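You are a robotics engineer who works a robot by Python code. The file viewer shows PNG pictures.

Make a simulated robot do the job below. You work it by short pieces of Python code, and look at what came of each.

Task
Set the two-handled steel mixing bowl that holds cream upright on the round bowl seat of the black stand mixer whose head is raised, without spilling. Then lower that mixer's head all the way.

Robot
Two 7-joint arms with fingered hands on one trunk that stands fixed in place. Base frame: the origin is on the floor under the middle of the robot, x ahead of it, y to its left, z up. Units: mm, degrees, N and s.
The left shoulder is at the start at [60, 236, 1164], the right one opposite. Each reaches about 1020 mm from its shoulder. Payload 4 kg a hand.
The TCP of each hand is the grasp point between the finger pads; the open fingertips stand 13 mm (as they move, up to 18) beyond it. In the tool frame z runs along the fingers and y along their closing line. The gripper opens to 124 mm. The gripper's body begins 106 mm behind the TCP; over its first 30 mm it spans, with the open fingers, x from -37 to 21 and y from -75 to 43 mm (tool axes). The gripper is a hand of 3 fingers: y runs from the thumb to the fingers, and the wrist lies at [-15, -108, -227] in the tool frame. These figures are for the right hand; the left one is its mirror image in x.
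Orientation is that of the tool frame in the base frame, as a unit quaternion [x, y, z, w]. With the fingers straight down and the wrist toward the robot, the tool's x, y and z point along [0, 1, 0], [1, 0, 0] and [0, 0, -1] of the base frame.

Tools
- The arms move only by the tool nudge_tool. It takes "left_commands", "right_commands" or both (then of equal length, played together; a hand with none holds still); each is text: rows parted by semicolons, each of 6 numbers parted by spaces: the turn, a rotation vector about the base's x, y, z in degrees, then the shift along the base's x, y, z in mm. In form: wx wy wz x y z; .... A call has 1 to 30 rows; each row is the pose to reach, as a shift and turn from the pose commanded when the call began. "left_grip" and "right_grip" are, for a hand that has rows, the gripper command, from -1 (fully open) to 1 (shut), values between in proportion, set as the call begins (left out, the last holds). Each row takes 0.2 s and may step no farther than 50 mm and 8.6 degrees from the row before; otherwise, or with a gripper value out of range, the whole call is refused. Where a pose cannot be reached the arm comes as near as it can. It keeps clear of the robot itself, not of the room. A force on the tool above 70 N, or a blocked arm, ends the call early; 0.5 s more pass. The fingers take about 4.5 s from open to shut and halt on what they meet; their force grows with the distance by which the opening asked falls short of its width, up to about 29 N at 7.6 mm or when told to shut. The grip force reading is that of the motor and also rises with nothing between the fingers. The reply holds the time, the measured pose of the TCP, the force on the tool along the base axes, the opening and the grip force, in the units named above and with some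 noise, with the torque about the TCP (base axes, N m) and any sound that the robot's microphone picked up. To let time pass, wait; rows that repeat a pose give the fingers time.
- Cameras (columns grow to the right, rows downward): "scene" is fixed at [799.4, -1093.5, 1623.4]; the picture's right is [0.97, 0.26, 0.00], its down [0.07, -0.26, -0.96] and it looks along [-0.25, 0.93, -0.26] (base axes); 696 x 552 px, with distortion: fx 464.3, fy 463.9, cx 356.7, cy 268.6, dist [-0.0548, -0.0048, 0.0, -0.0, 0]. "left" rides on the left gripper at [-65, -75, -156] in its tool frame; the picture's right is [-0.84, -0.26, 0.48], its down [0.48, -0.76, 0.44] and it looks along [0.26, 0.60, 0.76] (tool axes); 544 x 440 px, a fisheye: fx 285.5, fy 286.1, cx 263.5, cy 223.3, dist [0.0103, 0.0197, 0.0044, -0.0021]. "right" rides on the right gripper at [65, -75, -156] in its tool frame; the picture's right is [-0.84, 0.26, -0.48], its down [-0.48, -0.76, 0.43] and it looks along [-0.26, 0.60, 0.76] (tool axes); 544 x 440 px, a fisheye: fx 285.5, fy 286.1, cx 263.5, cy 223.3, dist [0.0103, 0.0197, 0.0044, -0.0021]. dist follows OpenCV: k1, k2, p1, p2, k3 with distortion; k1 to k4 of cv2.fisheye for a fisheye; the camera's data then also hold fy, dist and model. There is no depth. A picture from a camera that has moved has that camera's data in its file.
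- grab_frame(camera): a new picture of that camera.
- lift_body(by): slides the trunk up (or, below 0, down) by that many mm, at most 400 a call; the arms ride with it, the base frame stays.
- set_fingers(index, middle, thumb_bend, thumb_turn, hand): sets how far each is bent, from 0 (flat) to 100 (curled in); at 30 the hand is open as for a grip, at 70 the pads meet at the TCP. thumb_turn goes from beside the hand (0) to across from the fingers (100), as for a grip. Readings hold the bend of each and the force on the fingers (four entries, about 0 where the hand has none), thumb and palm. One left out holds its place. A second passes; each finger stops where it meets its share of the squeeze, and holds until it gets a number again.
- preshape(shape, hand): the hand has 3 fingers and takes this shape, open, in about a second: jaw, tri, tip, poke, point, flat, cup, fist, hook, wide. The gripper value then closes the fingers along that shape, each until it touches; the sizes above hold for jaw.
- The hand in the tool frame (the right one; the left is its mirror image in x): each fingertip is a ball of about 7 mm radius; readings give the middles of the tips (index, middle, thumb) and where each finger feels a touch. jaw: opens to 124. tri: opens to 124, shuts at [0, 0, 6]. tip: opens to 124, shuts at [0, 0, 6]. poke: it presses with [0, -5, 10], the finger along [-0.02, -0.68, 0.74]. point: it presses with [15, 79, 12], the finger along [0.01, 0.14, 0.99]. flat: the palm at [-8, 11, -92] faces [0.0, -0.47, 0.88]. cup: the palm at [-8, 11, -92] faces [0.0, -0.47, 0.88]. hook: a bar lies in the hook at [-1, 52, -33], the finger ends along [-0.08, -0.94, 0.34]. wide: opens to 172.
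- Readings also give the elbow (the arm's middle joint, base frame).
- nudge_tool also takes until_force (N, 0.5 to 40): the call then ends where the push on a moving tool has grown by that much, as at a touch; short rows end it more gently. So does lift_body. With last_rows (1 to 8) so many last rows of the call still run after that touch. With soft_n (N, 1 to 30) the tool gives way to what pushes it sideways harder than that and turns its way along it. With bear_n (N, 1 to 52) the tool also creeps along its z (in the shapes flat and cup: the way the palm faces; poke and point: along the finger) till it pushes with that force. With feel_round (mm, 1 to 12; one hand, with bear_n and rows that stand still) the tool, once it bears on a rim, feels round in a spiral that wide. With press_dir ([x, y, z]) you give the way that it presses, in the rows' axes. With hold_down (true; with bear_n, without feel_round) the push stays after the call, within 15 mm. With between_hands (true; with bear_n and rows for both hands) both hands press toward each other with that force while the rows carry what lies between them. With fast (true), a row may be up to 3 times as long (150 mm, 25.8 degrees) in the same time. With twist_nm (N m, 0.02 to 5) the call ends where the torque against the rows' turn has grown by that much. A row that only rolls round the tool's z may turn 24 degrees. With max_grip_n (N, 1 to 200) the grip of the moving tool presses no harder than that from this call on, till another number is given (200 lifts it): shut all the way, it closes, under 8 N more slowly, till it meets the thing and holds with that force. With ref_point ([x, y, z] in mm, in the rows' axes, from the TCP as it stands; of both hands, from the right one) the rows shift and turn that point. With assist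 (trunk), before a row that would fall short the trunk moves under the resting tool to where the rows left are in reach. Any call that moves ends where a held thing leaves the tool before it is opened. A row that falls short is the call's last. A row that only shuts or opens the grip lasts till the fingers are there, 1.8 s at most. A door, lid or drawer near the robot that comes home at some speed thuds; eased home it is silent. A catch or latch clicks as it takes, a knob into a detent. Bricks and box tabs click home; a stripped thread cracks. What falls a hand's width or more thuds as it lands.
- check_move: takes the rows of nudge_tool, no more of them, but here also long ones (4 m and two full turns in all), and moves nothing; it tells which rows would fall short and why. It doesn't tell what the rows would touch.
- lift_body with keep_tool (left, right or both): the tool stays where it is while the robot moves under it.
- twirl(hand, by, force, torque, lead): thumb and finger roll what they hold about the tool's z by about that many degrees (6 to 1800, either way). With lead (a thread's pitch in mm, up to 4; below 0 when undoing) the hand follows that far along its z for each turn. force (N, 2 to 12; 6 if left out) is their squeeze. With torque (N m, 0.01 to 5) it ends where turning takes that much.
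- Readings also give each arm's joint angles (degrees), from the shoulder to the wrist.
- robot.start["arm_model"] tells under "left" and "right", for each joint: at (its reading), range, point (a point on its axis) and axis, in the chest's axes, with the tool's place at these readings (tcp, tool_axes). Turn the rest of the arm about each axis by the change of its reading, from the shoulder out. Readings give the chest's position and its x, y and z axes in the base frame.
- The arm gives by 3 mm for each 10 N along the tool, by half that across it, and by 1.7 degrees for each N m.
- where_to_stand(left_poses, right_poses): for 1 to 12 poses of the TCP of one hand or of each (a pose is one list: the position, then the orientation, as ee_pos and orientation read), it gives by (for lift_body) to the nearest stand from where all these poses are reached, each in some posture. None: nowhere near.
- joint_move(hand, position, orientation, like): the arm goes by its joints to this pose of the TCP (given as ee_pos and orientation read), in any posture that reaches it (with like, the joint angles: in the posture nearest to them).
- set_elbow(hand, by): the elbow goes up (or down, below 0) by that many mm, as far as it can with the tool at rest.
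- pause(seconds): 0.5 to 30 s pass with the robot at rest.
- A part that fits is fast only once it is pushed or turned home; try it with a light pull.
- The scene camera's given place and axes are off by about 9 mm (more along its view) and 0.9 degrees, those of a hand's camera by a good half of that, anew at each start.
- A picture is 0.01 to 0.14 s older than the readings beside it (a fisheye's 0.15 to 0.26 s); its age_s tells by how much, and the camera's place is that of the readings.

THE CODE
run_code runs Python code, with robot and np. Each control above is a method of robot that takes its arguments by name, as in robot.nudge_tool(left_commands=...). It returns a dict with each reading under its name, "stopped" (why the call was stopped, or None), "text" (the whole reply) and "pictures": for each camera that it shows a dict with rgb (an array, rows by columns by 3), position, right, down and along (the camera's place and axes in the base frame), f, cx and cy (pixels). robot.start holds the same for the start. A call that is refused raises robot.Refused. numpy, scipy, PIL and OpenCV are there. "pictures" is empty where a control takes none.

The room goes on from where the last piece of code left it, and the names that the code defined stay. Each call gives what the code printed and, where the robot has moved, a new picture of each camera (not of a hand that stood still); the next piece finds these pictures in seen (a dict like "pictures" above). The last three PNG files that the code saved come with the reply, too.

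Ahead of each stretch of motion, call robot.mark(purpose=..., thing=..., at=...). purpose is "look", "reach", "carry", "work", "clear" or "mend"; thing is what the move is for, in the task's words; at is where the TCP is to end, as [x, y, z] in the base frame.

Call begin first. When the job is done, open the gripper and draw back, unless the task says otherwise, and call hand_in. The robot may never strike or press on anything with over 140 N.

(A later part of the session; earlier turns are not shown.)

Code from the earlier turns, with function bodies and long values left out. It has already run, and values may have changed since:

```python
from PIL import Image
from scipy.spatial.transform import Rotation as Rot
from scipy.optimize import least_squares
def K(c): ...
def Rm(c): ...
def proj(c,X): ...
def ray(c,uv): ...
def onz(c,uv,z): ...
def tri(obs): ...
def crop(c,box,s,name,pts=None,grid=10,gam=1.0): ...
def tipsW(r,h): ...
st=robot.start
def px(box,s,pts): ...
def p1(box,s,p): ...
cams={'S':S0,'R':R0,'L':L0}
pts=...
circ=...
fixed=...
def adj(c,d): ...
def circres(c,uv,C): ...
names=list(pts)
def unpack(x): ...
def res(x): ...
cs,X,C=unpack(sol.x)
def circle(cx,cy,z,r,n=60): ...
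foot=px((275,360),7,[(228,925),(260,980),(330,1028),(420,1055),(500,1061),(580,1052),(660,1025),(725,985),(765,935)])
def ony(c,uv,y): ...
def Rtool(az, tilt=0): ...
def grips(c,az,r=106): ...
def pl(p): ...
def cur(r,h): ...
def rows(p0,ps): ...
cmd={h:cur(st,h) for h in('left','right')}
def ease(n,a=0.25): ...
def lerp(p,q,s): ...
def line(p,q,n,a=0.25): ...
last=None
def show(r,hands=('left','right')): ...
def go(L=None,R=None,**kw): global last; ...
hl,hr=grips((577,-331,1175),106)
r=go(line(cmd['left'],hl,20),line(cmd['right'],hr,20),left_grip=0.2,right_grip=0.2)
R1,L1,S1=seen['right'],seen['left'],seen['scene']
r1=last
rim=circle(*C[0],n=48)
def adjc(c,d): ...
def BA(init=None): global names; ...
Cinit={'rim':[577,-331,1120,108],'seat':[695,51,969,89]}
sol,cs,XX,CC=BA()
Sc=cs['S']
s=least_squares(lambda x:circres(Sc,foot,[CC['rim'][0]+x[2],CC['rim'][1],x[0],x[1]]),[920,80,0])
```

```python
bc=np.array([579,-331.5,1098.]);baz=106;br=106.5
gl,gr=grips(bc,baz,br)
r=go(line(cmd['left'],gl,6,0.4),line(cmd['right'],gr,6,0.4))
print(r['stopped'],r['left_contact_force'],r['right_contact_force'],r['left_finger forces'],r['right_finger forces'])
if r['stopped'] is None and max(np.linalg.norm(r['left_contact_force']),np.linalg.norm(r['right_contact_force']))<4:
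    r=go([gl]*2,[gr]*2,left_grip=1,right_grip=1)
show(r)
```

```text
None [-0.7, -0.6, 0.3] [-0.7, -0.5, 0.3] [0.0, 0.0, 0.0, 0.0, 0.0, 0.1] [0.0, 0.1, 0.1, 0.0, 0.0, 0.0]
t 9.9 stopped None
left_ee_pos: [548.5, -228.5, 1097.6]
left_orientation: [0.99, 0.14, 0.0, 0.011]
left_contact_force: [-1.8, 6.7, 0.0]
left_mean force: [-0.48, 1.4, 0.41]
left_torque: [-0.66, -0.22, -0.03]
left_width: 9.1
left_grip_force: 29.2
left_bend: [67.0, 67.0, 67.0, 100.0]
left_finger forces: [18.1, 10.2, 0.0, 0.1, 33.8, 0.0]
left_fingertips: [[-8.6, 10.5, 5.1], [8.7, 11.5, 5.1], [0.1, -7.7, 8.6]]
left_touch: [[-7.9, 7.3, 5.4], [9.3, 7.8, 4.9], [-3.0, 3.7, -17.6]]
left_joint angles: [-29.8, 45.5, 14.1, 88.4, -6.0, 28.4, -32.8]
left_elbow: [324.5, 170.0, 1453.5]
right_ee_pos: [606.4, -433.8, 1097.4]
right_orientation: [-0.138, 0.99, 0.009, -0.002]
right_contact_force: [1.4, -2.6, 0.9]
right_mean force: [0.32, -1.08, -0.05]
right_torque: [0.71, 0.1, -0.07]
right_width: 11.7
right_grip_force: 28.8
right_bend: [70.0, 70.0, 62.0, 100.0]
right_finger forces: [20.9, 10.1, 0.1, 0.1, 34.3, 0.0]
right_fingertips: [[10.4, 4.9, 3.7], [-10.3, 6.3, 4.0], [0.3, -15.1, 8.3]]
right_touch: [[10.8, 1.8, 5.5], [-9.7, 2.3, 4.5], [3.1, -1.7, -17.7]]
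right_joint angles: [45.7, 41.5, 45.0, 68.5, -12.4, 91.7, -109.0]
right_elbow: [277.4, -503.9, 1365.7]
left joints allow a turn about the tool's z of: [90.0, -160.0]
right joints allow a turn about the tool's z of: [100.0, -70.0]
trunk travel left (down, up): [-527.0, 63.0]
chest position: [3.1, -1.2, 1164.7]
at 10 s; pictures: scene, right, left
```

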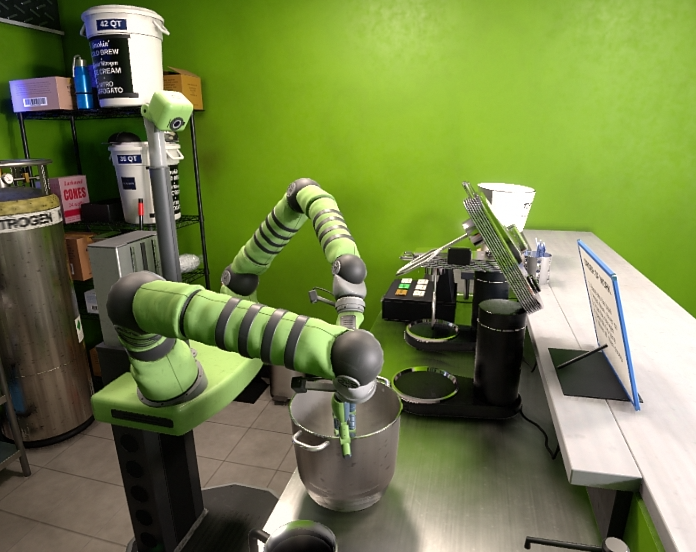

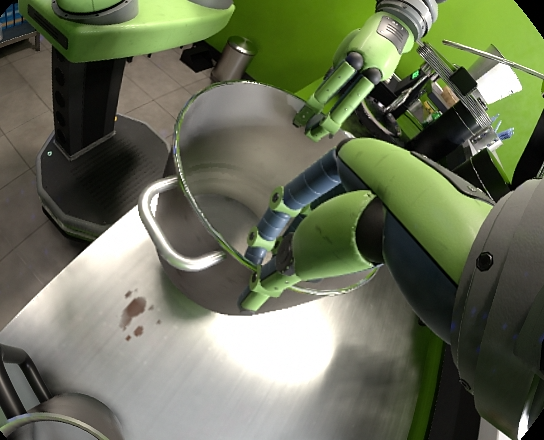

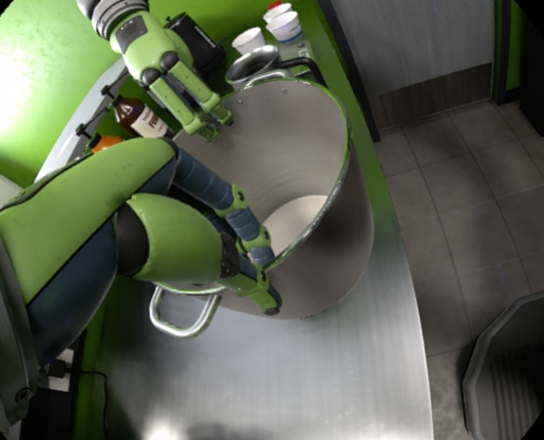

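```python
R2,L2,S2=seen['right'],seen['left'],seen['scene'];r2=last
robot.mark(purpose='carry',thing='two-handled steel mixing bowl',at=[float(v) for v in grips((697,53,1125),90,br)[1][0]])
ps=[grips(bc+np.array([-5*s*s,8*s*s,60*s]),baz,br) for s in ease(7,0.45)]
r=go([p[0] for p in ps],[p[1] for p in ps]);bc=bc+np.array([-5,8,60.])
show(r)
```

```text
t 11.7 stopped None
left_ee_pos: [544.2, -218.8, 1158.8]
left_orientation: [0.99, 0.141, -0.001, 0.009]
left_contact_force: [-0.7, 2.5, -5.6]
left_torque: [-0.45, -0.18, -0.01]
left_width: 6.1
left_grip_force: 28.4
left_bend: [67.0, 66.0, 72.0, 100.0]
left_finger forces: [16.3, 10.0, 0.0, 0.1, 30.4, 0.0]
left_fingertips: [[-8.1, 11.7, 5.3], [8.7, 11.5, 5.1], [1.3, -5.2, 8.3]]
left_touch: [[-8.3, 8.3, 5.8], [8.9, 7.7, 5.6], [-1.2, 4.1, -14.3]]
left_joint angles: [-31.9, 41.1, 13.1, 85.5, -4.0, 35.6, -32.4]
left_elbow: [303.7, 181.6, 1477.6]
right_ee_pos: [602.3, -427.5, 1157.4]
right_orientation: [-0.137, 0.99, 0.01, -0.002]
right_contact_force: [1.5, -2.7, -4.5]
right_torque: [0.68, 0.14, 0.0]
right_width: 10.8
right_grip_force: 29.1
right_bend: [70.0, 70.0, 62.0, 100.0]
right_finger forces: [20.9, 8.8, 0.0, 0.0, 32.2, 0.0]
right_fingertips: [[9.7, 5.6, 5.9], [-9.2, 6.4, 3.6], [0.3, -15.1, 8.3]]
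right_touch: [[9.7, 2.2, 4.7], [-9.1, 1.8, 3.9], [3.4, -2.3, -17.3]]
right_joint angles: [44.7, 38.6, 48.0, 65.5, -11.2, 97.0, -105.4]
right_elbow: [273.6, -497.3, 1384.7]
left joints allow a turn about the tool's z of: [90.0, -160.0]
right joints allow a turn about the tool's z of: [290.0, -30.0]
trunk travel left (down, up): [-527.0, 63.0]
chest position: [3.7, -1.8, 1164.6]
at 12 s; pictures: scene, right, left
```

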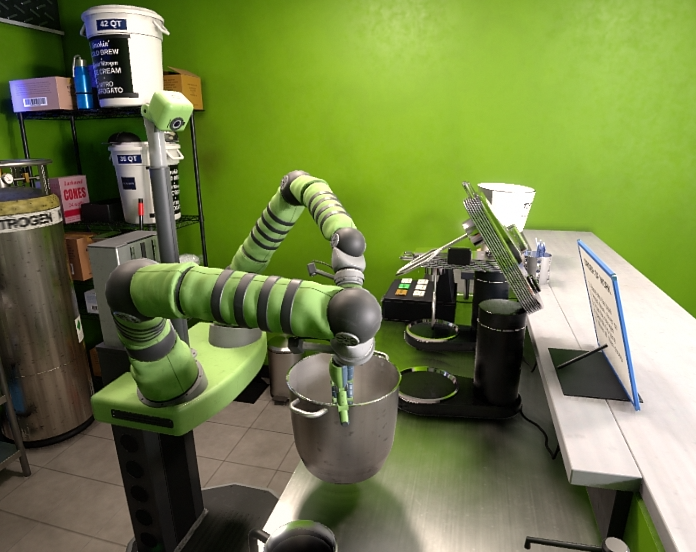

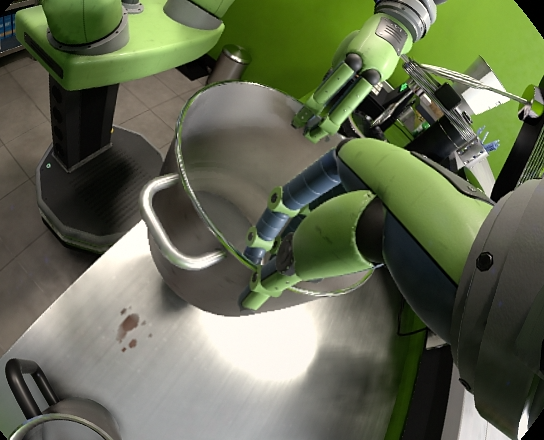

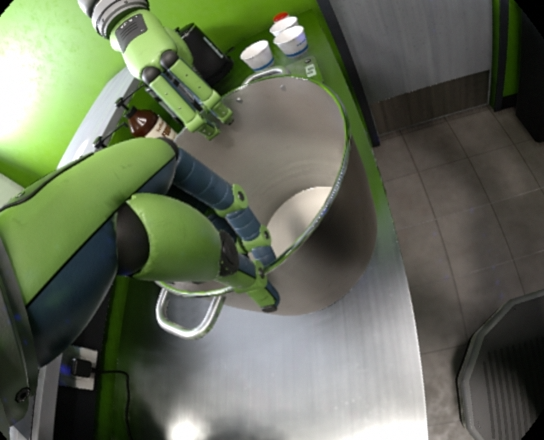

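```python
R3,L3,S3=seen['right'],seen['left'],seen['scene'];r3=last
from scipy.special import comb
def bez(Pn,ss):
    Pn=np.array(Pn,float);n=len(Pn)-1;t=np.linspace(0,1,1001)
    B=sum(comb(n,i)*(t**i*(1-t)**(n-i))[:,None]*Pn[i] for i in range(n+1))
    d=np.r_[0,np.cumsum(np.linalg.norm(np.diff(B[:,:3],axis=0),axis=1))];d/=d[-1]
    return np.array([[np.interp(s,d,B[:,j]) for j in range(B.shape[1])] for s in ss])
path=bez([[*bc,106],[530,-200,1160,103],[490,20,1160,92],[480,62,1160,88],[560,59,1160,88],[697,53,1158,88]],ease(30,0.25))
ps=[grips(p[:3],p[3],br) for p in path]
beat=np.array([a+(b-a)*s for a,b in[(XX['btip'],XX['hub']),(XX['btip']+[0,18,0],XX['bl2']),(XX['btip']-[0,18,0],XX['br2']),(XX['bl2'],XX['bl1']),(XX['br2'],XX['br1']),(XX['bl1'],XX['fork']),(XX['br1'],XX['fork'])] for s in np.linspace(0,1,12)])
def handpts(p,h):
    sg=1 if h=='right' else -1
    a=np.array([[0,0,0,15],[0,30,-30,22],[0,40,-65,25],[0,15,-100,30],[-5,-10,-130,35],[-10,-45,-150,45],[-15,-75,-185,50],[-15,-108,-227,58],[0,-25,-50,20],[0,-35,-90,25],[65,-75,-156,25]],float);a[:,0]*=sg
    return p[0]+p[1].apply(a[:,:3]),a[:,3]
def clr(p,h,ob):
    q,rad=handpts(p,h);return (np.linalg.norm(q[:,None]-ob[None],axis=2)-rad[:,None]).min()
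cl=[(round(clr(p[0],'left',beat)),round(clr(p[1],'right',beat))) for p in ps];print(cl)
ck=robot.check_move(left_commands=rows(cmd['left'],[p[0] for p in ps]),right_commands=rows(cmd['right'],[p[1] for p in ps]));print(ck['text'])
if np.min(cl)>20 and 'every row is in reach' in ck['text']:
    r=go([p[0] for p in ps],[p[1] for p in ps]);bc=path[-1][:3].copy();baz=88
    show(r)
```

```text
[(136, 380), (135, 378), (132, 373), (127, 363), (122, 350), (115, 333), (105, 313), (96, 293), (88, 274), (82, 255), (75, 237), (70, 219), (70, 203), (71, 187), (71, 172), (75, 156), (76, 139), (77, 121), (71, 100), (62, 80), (51, 62), (40, 46), (29, 33), (22, 26), (23, 27), (28, 32), (30, 35), (30, 36), (31, 36), (31, 36)]
every row is in reach
left fingertips at the last pose, as now bent (base frame): [[692.0, 148.0, 1154.0], [709.0, 147.0, 1154.0], [701.0, 166.0, 1151.0]]
right fingertips at the last pose, as now bent (base frame): [[681.0, -49.0, 1153.0], [700.0, -48.0, 1154.0], [691.0, -69.0, 1149.0]]
t 18.2 stopped None
left_ee_pos: [701.8, 161.2, 1158.1]
left_orientation: [1.0, -0.02, -0.003, 0.006]
left_contact_force: [0.0, 2.1, -6.3]
left_torque: [-0.5, 0.07, -0.06]
left_width: 6.8
left_grip_force: 29.2
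left_bend: [67.0, 67.0, 72.0, 100.0]
left_finger forces: [14.6, 11.7, 0.1, 0.1, 28.3, 0.0]
left_fingertips: [[-6.1, 10.8, 4.2], [8.1, 12.2, 5.1], [0.8, -7.1, 7.9]]
left_touch: [[-6.1, 6.8, 5.0], [8.1, 6.9, 5.4], [-2.1, 2.1, -13.3]]
left_joint angles: [7.7, 42.0, 21.4, 63.9, 3.6, 74.8, -84.4]
left_elbow: [350.8, 352.2, 1411.7]
right_ee_pos: [692.6, -52.3, 1159.0]
right_orientation: [0.018, 1.0, 0.008, 0.0]
right_contact_force: [1.1, -2.6, -4.0]
right_torque: [0.75, -0.13, -0.1]
right_width: 8.5
right_grip_force: 28.5
right_bend: [70.0, 70.0, 63.0, 100.0]
right_finger forces: [25.8, 6.8, 0.0, 0.0, 33.8, 0.0]
right_fingertips: [[11.5, 6.3, 4.6], [-9.2, 5.9, 5.1], [2.3, -14.7, 8.6]]
right_touch: [[12.4, 1.9, 4.5], [-7.5, 2.0, 5.0], [5.0, -1.4, -16.2]]
right_joint angles: [9.6, 47.1, 41.7, 68.7, -14.2, 65.1, -63.6]
right_elbow: [373.0, -348.5, 1385.8]
left joints allow a turn about the tool's z of: [40.0, -220.0]
right joints allow a turn about the tool's z of: [200.0, -50.0]
trunk travel left (down, up): [-527.0, 63.0]
chest position: [3.8, 1.1, 1164.4]
at 18 s; pictures: scene, right, left
```

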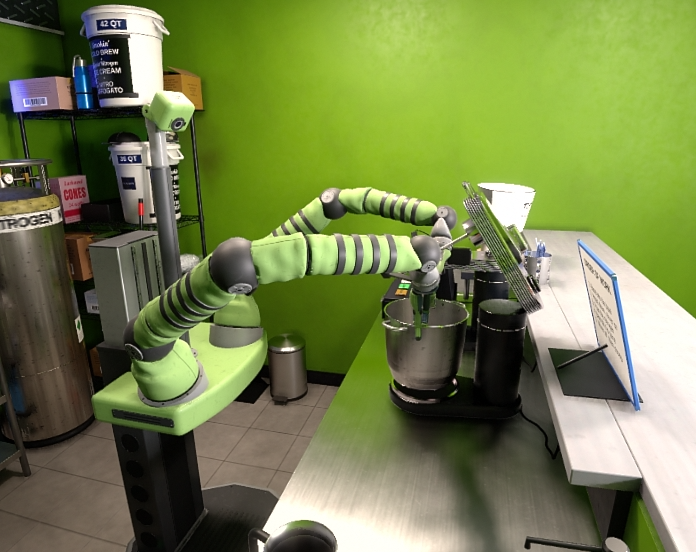

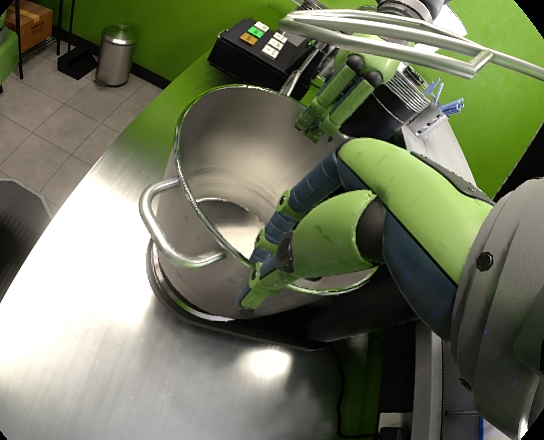

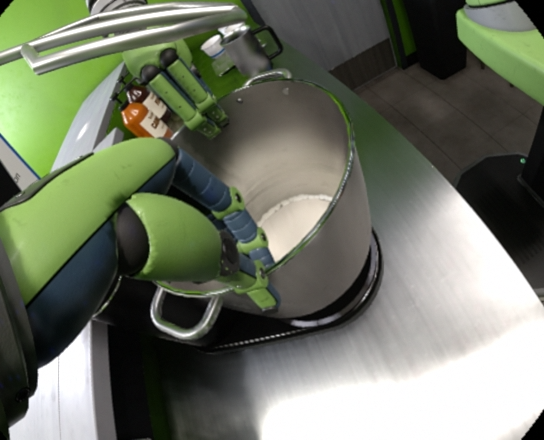

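```python
R4,L4,S4=seen['right'],seen['left'],seen['scene'];r4=last
def cal(c,h): return adjc(c,sol.x[6:12] if h=='R' else sol.x[12:18])
ring=circle(*CC['seat'],n=48)
crop(R4,(130,200,300,350),6,'a.png',pts=proj(cal(R4,'R'),ring),gam=0.7)
crop(L4,(240,190,400,350),6,'b.png',pts=proj(cal(L4,'L'),ring),gam=0.7)
crop(S4,(370,285,490,425),8,'c.png',gam=0.7)
```

```text
at 18 s; pictures: a.png, b.png, c.png
```

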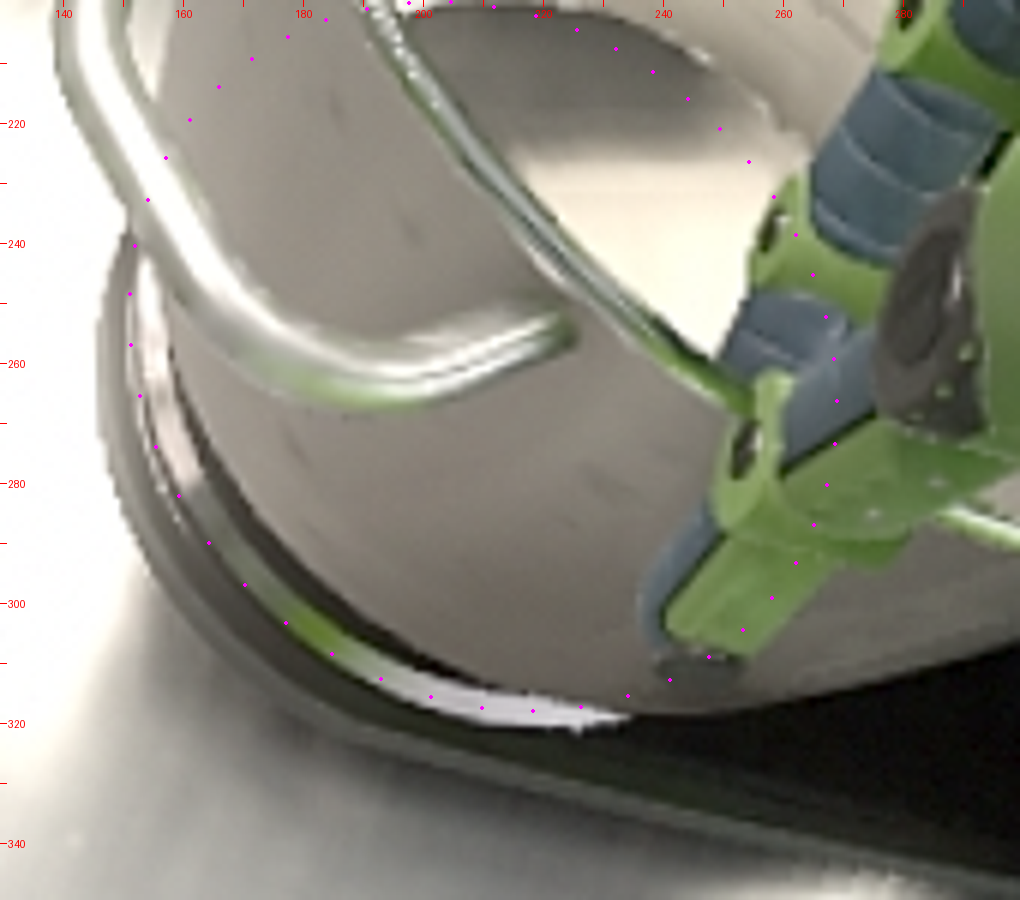

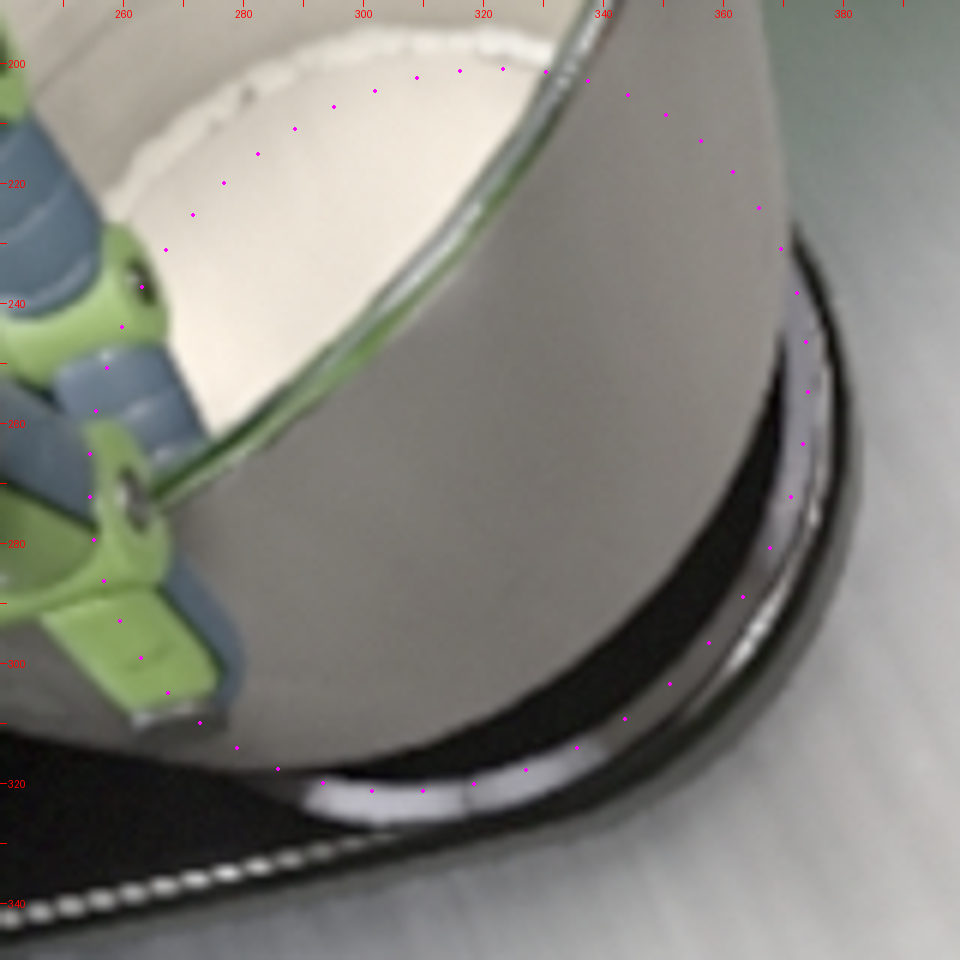

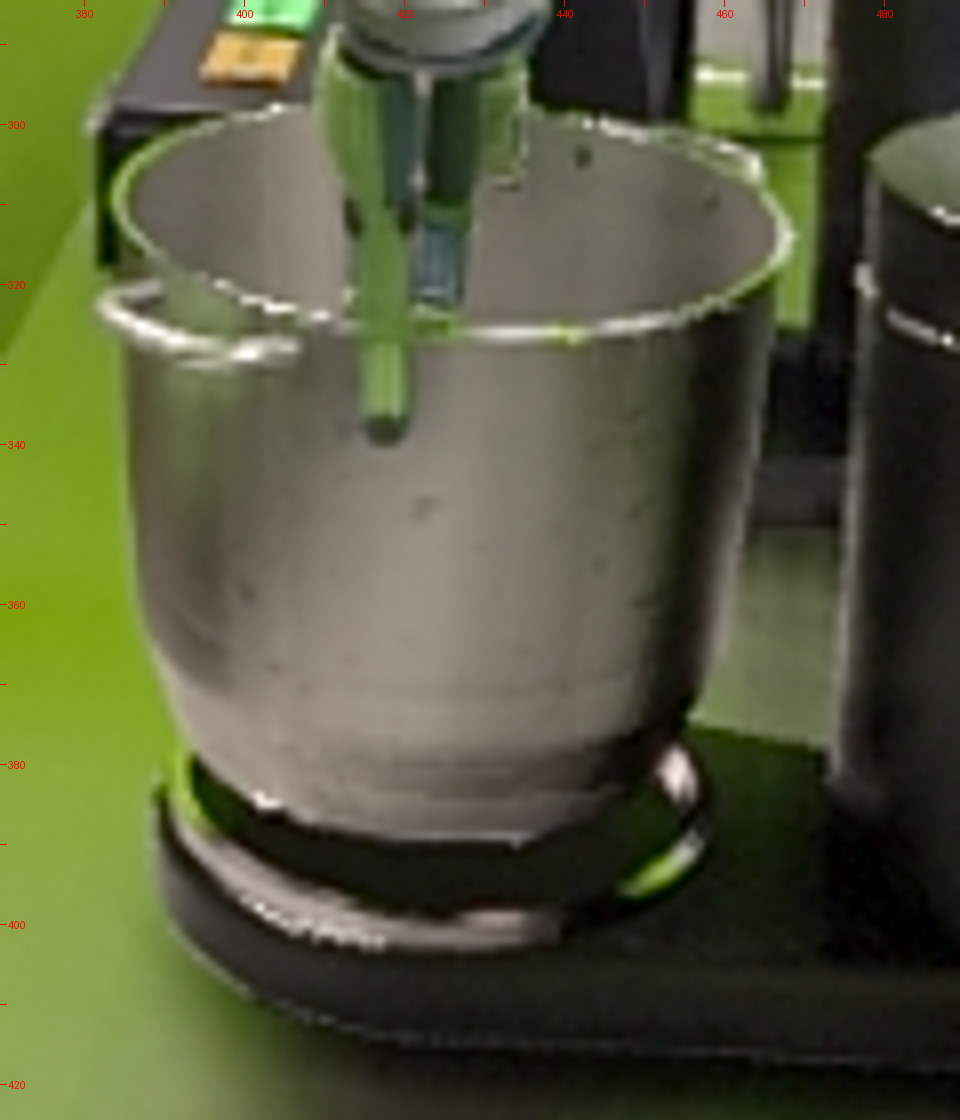

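```python
crop(R2,(130,200,300,350),6,'a.png',gam=0.7)
crop(L2,(240,190,400,350),6,'b.png',gam=0.7)
a=Image.fromarray(np.hstack([R4['rgb'][70:310,160:390],L4['rgb'][70:310,150:370]])).resize((450*3,240*3),Image.BICUBIC);a.save('c.png')
```

```text
at 18 s; pictures: a.png, b.png, c.png
```

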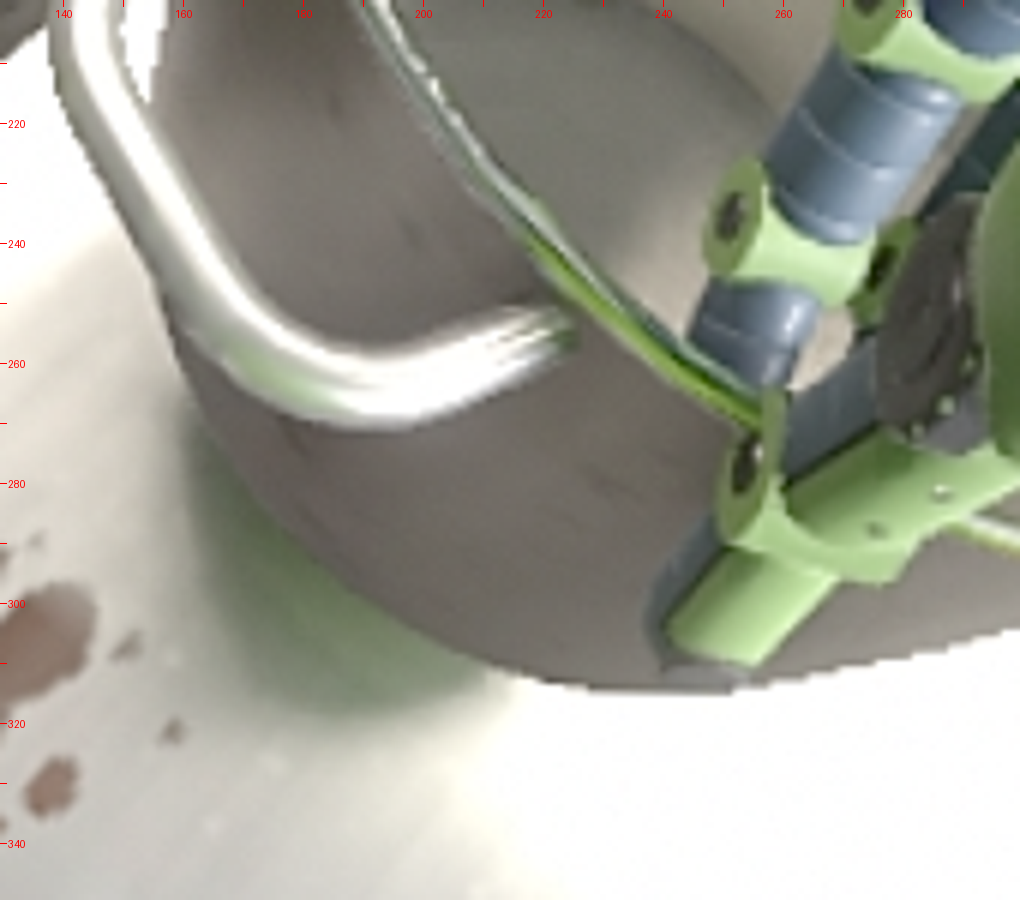

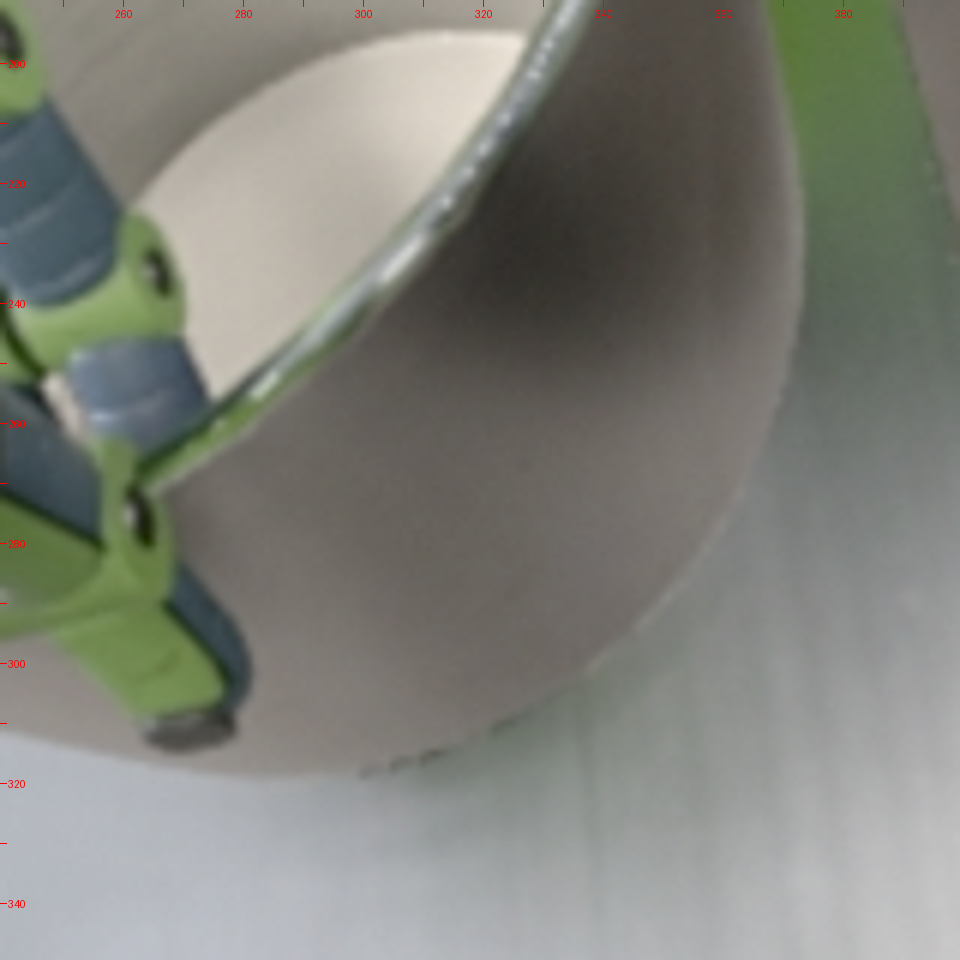

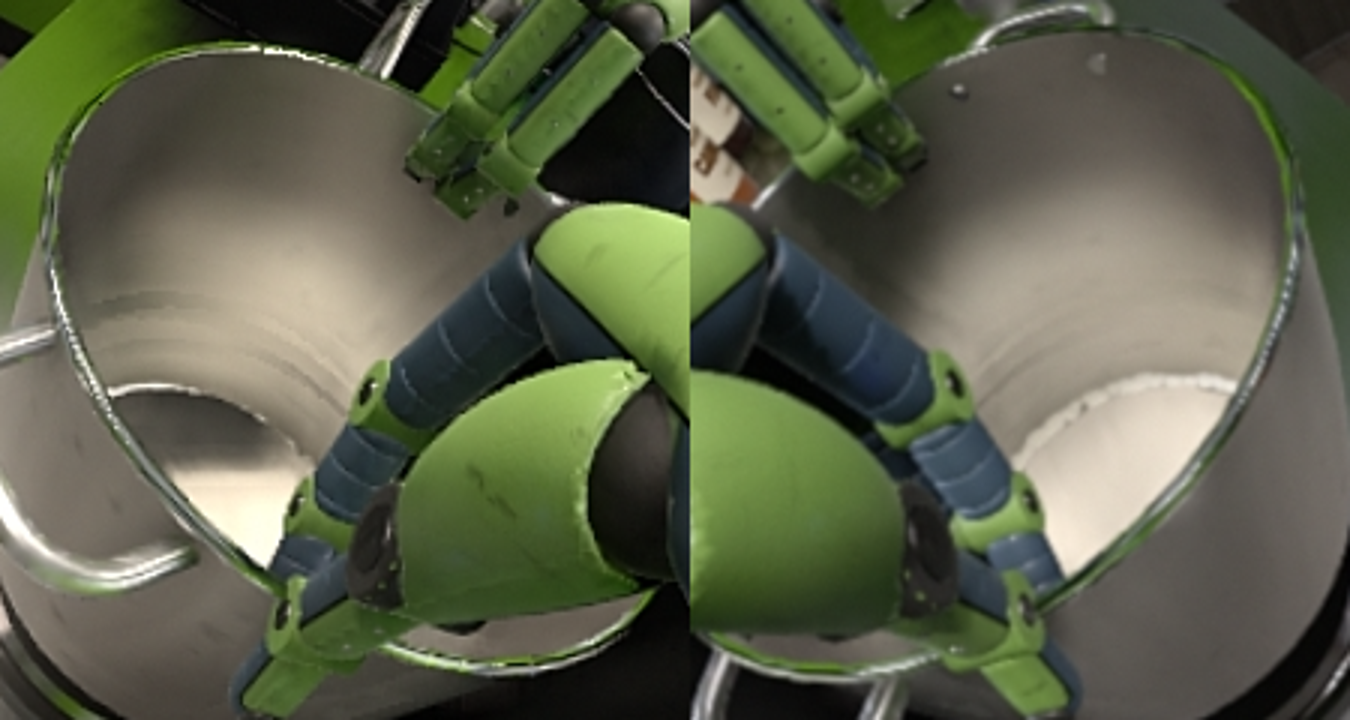

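```python
shR2=px((130,200),6,[(176,360),(200,412),(250,487),(310,555),(400,622),(480,661),(560,684),(640,693)])
shL2=px((240,190),6,[(805,260),(790,375),(745,487),(690,572),(600,662),(500,725),(400,763),(300,775)])
shR4=px((130,200),6,[(172,365),(197,425),(245,497),(310,568),(400,636),(480,677),(560,701),(660,714)])
shL4=px((240,190),6,[(790,260),(780,360),(742,460),(690,543),(600,640),(500,708),(400,752),(300,772)])
cR2,cL2,cR4,cL4=cal(R2,'R'),cal(L2,'L'),cal(R4,'R'),cal(L4,'L')
s=least_squares(lambda x:np.r_[circres(cR2,shR2,x),circres(cL2,shL2,x),(x[0]-577.5)/1.],[577,-331,990,103]);print('standing',s.x,s.fun);sh=s.x
s=least_squares(lambda x:np.r_[circres(cR4,shR4,[*x,sh[3]]),circres(cL4,shL4,[*x,sh[3]]),(x[2]-sh[2]-58)/2],[697,53,sh[2]+58]);print('held',s.x,s.fun)
rgR=px((130,200),6,[(150,330),(182,460),(240,560),(310,630),(400,680),(500,708),(560,714)])
rgL=px((240,190),6,[(803,340),(800,460),(765,580),(700,665),(580,760),(480,793),(400,803),(340,800)])
s=least_squares(lambda x:np.r_[circres(cR4,rgR,x),circres(cL4,rgL,x),(x[3]-90.5)/1.],[697,53,960,90]);print('ring',s.x,s.fun)
rimR4=px((160,70),3,[(265,48),(350,65),(420,103),(160,62),(90,108),(55,180),(50,260),(78,360),(140,460),(210,540),(430,660),(500,668),(600,642)])
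rimL4=px((150-230,70),3,[(1100,28),(1190,47),(1255,100),(1290,170),(1295,250),(1262,360),(1200,460),(1130,535),(1070,585),(900,663),(830,672),(750,657),(960,55),(775,187)])
s=least_squares(lambda x:np.r_[circres(cR4,rimR4,x),circres(cL4,rimL4,x)],[697,53,1174,108]);print('rim',s.x,s.fun)
footS=px((370,285),8,[(195,758),(230,788),(290,818),(360,838),(440,843),(520,843),(590,815),(645,775)])
for z in(986,989,992):
    s=least_squares(lambda x:circres(Sc,footS,[x[0],x[1],z,85.8]),[697,53]);print('foot scene',z,s.x,s.fun)
```

```text
standing [ 576.4 -332.2  968.1   96.9] [-0.1 -0.  -0.2  0.1 -0.  -0.  -0.1 -0.   0.5  0.4  0.2  0.2  0.  -0.2 -0.1 -0.6 -1.1]
held [ 696.8   51.8 1025.3] [-0.3  0.  -0.3 -0.3 -0.2  0.1  0.4  1.3  0.6  0.9  0.4 -0.2 -0.4 -0.5  0.1  0.6 -0.4]
ring [698.9  55.9 963.8  90.3] [-1.2 -1.  -0.3  0.2  0.1  0.3  1.   0.5  0.3  1.2  0.2  0.2 -0.7 -0.7 -0.5 -0.2]
rim [ 695.1   53.6 1172.6  107.6] [-2.1 -0.9 -2.4 -3.3 -2.5 -2.1 -1.1 -0.8 -1.4 -0.5 -0.1  0.5  1.9  1.9  1.4  0.8  2.1  2.8  2.2  1.3  0.3  0.2 -1.4 -1.3 -1.   3.2  3.1]
foot scene 986 [687.3  57.3] [-0.5 -0.3  0.   0.3  0.1  0.9 -0.2 -0.7]
foot scene 989 [687.8  52.3] [-0.5 -0.3  0.   0.4  0.1  0.9 -0.2 -0.7]
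foot scene 992 [688.2  47.4] [-0.6 -0.3  0.   0.4  0.2  0.9 -0.2 -0.8]
at 18 s; pictures: none, as the robot has not moved
```

```python
def grab(c):
    r=robot.grab_frame(camera=c);return r['pictures'][c],r
S5,_=grab('scene');R5,_=grab('right');L5,r5=grab('left')
print(r5['text'])
cR5,cL5=cal(R5,'R'),cal(L5,'L')
mod=np.vstack([circle(696.8,51.8,1025.3,96.9,48),circle(695.1,53.6,1172.6,108.5,48)])
crop(R5,(130,70,390,350),4,'a.png',pts=proj(cR5,mod),gam=0.7)
crop(L5,(140,60,400,350),4,'b.png',pts=proj(cL5,mod),gam=0.7)
crop(S5,(370,285,490,425),8,'c.png',gam=0.7,pts=proj(Sc,np.vstack([mod,circle(696.8,51.8,989,85.8,48),ring])))
```

```text
taken
at 20 s; pictures: a.png, b.png, c.png
```

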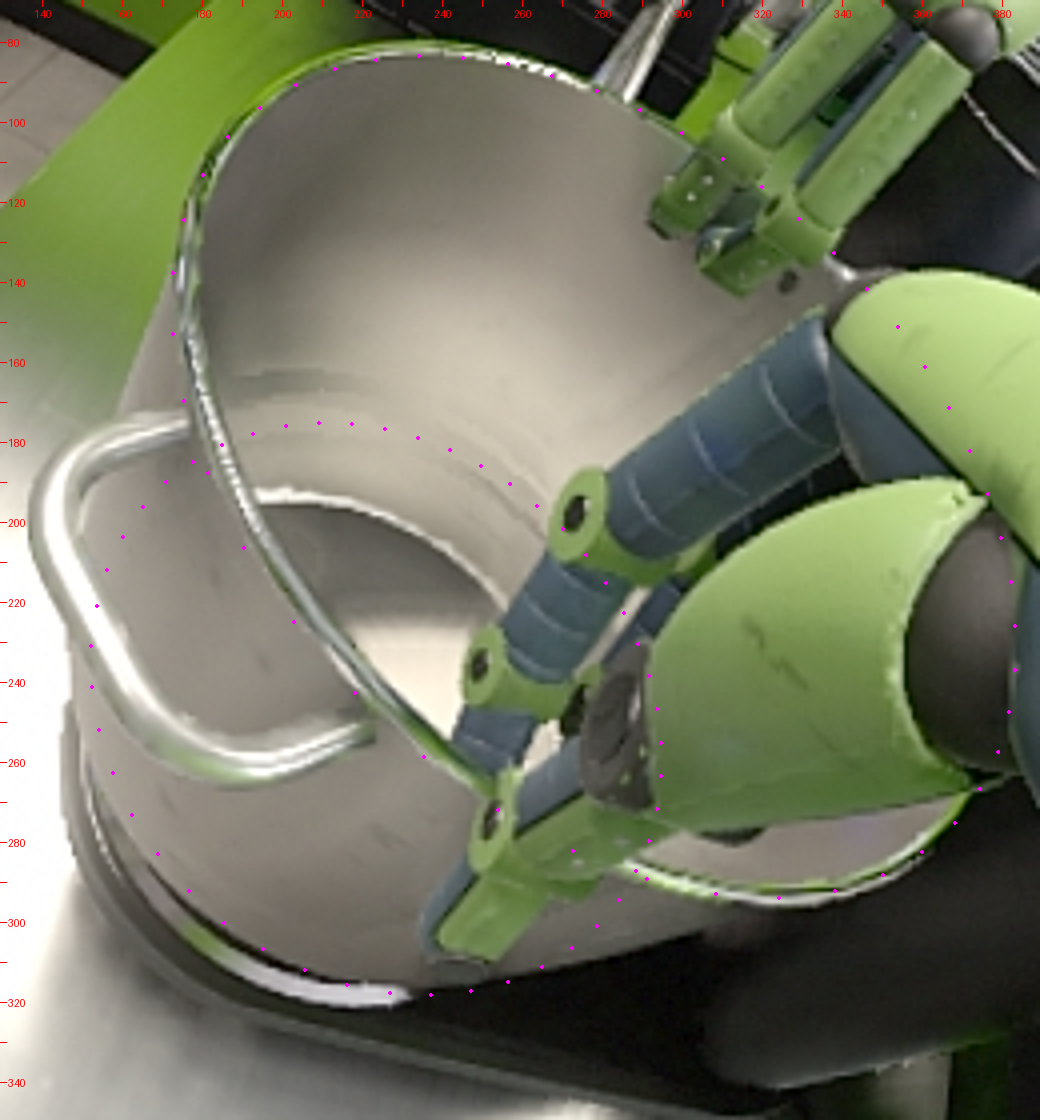

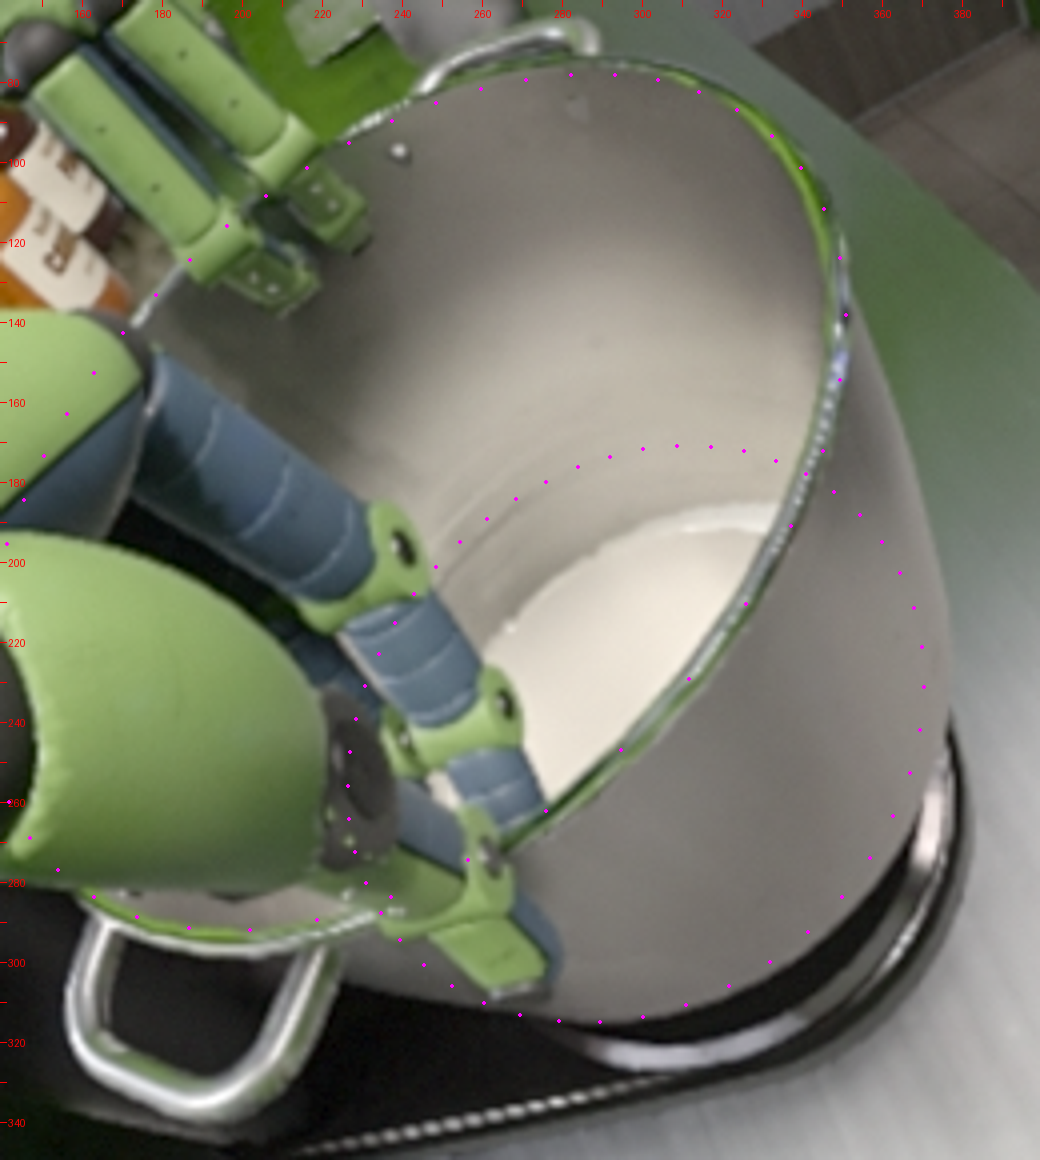

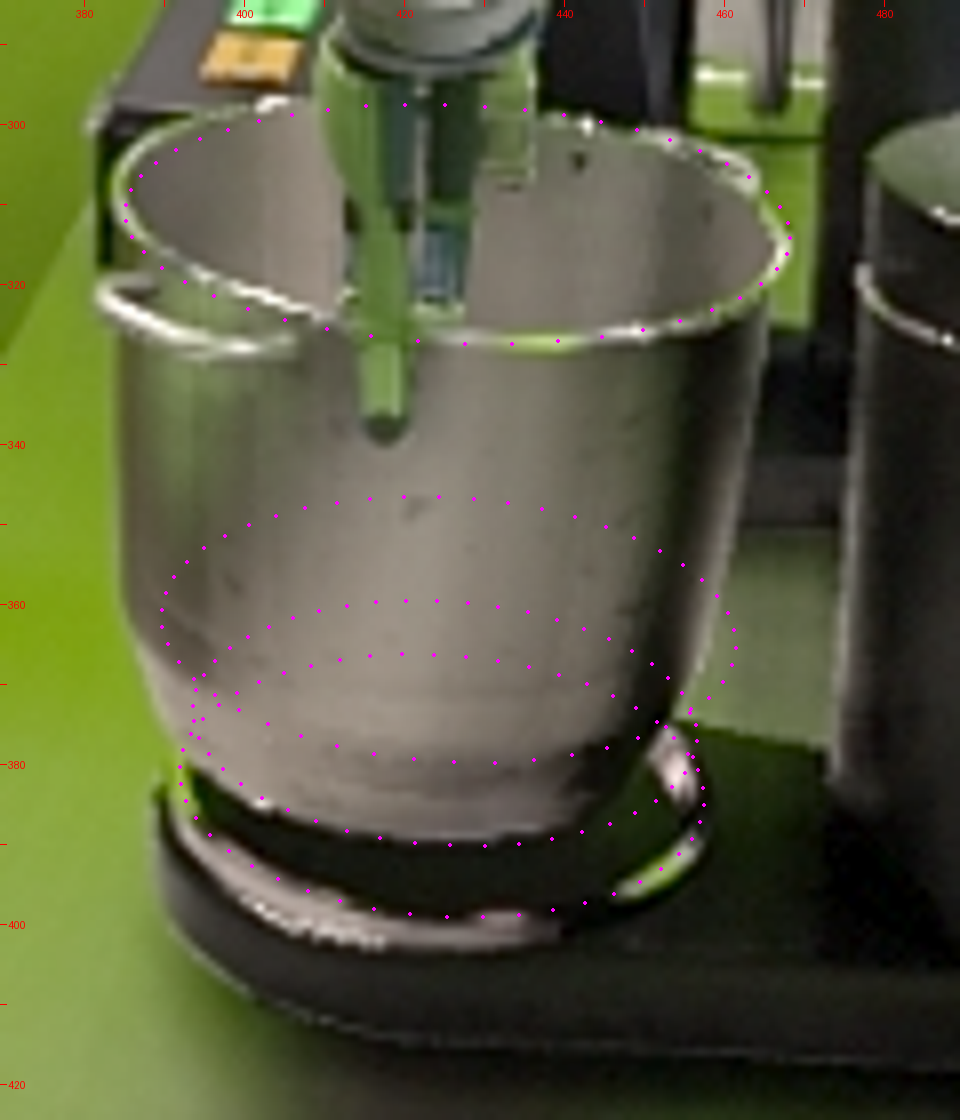

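```python
import time
def edges(S):
    a=S['rgb'].astype(float);g=a[...,1]-0.5*(a[...,0]+a[...,2])
    out=[]
    for rows_,c0,c1,sg in((slice(350,360),375,400,1),(slice(355,365),450,471,-1)):
        p=g[rows_,c0:c1].mean(0)
        if sg<0:p=p[::-1]
        th=0.5*(p[:3].mean()+p[-3:].mean());i=np.argmax(p<th);x=i-1+(p[i-1]-th)/(p[i-1]-p[i])
        out.append(c0+x if sg>0 else c1-1-x)
    return np.round(out,2).tolist()
print(edges(S4),edges(S5))
for i in range(6):
    t=time.time();S6,rr=grab('scene');print(edges(S6),rr.get('time_s'),S6['age_s'],round(time.time()-t,2));time.sleep(0.12)
print(rr.keys())
```

```text
[386.17, 461.8] [384.28, 459.42]
[384.3, 459.6] None 0.045 0.95
[384.31, 459.38] None 0.045 0.59
[384.32, 459.46] None 0.045 0.61
[384.31, 459.47] None 0.045 0.62
[384.32, 459.43] None 0.045 0.61
[384.32, 459.57] None 0.045 0.58
dict_keys(['stopped', 'text', 'taken', 'pictures'])
at 20 s; pictures: none, as the robot has not moved
```

```python
shR5=px((130,70),4,[(72,690),(84,765),(120,840),(170,897),(230,945),(300,975),(370,990)])
shL5=px((140,60),4,[(950,700),(935,780),(903,850),(850,912),(790,962),(720,1000),(650,1020)])
s=least_squares(lambda x:np.r_[circres(cR5,shR5,[*x,sh[3]]),circres(cL5,shL5,[*x,sh[3]]),(x[2]-sh[2]-60)/2],[697,53,sh[2]+58]);print('held',s.x,s.fun)
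cen=[[701,54,1156],[706,55.5,1152],[709,56,1147],[710,56,1142],[710,56,1138],[710,56,1134],[709.5,56,1131],[708,56,1128]]
ps=[grips(c,baz,br) for c in cen]
r=go([p[0] for p in ps],[p[1] for p in ps],until_force=4)
show(r)
```

```text
held [ 689.4   52.1 1020. ] [-1.2  0.3  1.   0.8  1.3  0.7  0.8  0.1  0.4  0.8  0.   0.3  0.9  1.7 -4.1]
t 22.1 stopped stopped in row 6 (left hand): the force on the tool changed by as much as was asked; the commanded pose now lies on the row's line, as far along as the tool got
left_ee_pos: [713.7, 165.2, 1144.4]
left_orientation: [1.0, -0.019, -0.004, 0.01]
left_contact_force: [0.1, 2.7, -5.8]
left_torque: [-0.5, 0.05, -0.02]
left_width: 6.5
left_grip_force: 29.1
left_bend: [67.0, 67.0, 72.0, 100.0]
left_finger forces: [16.1, 10.2, 0.0, 0.0, 28.4, 0.0]
left_fingertips: [[-7.8, 10.3, 5.3], [10.5, 11.7, 4.9], [0.8, -7.1, 7.9]]
left_touch: [[-8.7, 7.2, 4.8], [10.1, 6.7, 4.8], [-1.9, 3.0, -13.0]]
left_joint angles: [7.9, 44.6, 21.2, 61.1, 3.5, 75.5, -85.3]
left_elbow: [362.9, 350.9, 1396.3]
right_ee_pos: [705.8, -49.4, 1145.2]
right_orientation: [0.021, 1.0, 0.016, 0.004]
right_contact_force: [-0.2, -3.4, -5.9]
right_torque: [0.66, -0.15, -0.07]
right_width: 9.0
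right_grip_force: 28.9
right_bend: [70.0, 70.0, 63.0, 100.0]
right_finger forces: [20.9, 8.5, 0.0, 0.1, 30.9, 0.0]
right_fingertips: [[9.9, 4.6, 4.3], [-8.2, 6.8, 5.6], [1.1, -13.7, 8.9]]
right_touch: [[9.8, 1.7, 4.9], [-8.3, 2.1, 5.4], [2.7, -1.7, -17.0]]
right_joint angles: [9.4, 49.2, 41.3, 66.9, -14.3, 64.2, -64.5]
right_elbow: [378.4, -343.9, 1374.8]
left joints allow a turn about the tool's z of: [40.0, -220.0]
right joints allow a turn about the tool's z of: [200.0, -40.0]
trunk travel left (down, up): [-527.0, 63.0]
chest position: [3.8, 1.1, 1164.2]
stopped in row 6 (left hand): the force on the tool changed by as much as was asked; the commanded pose now lies on the row's line, as far along as the tool got
at 22 s; pictures: scene, right, left
```

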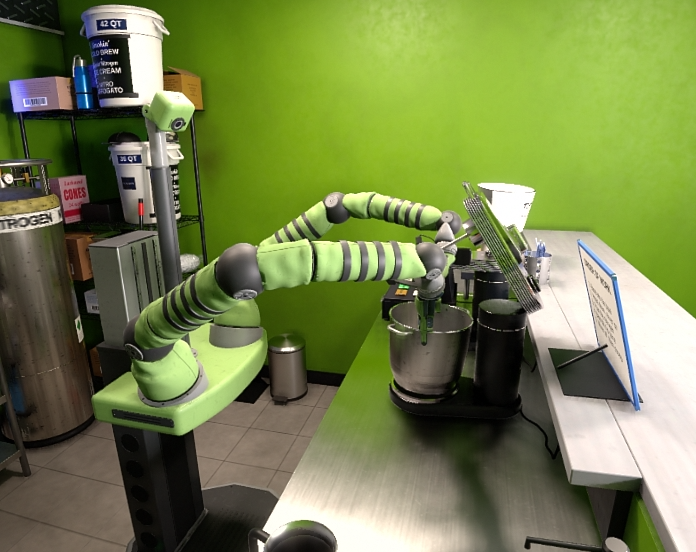

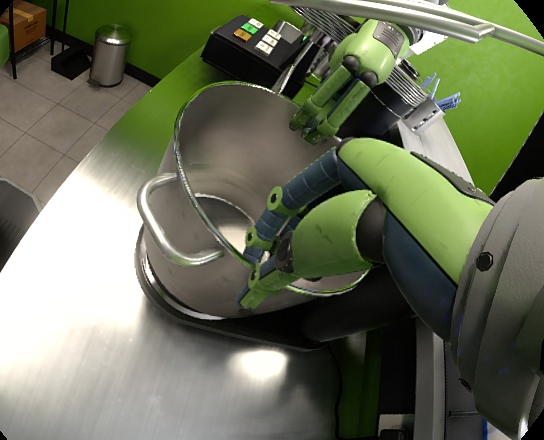

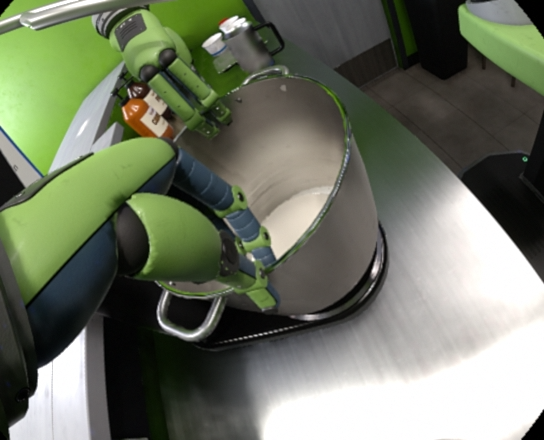

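```python
r6=last
S6,_=grab('scene');R6,_=grab('right');L6,_=grab('left')
print(edges(S6))
crop(R6,(125,200,295,350),6,'a.png',gam=0.7)
crop(L6,(240,190,400,350),6,'b.png',gam=0.7)
crop(S6,(370,285,490,425),8,'c.png',gam=0.6,pts=proj(Sc,circle(696.3,54,974,85.8,24)))
```

```text
[388.91, 465.11]
at 22 s; pictures: a.png, b.png, c.png
```

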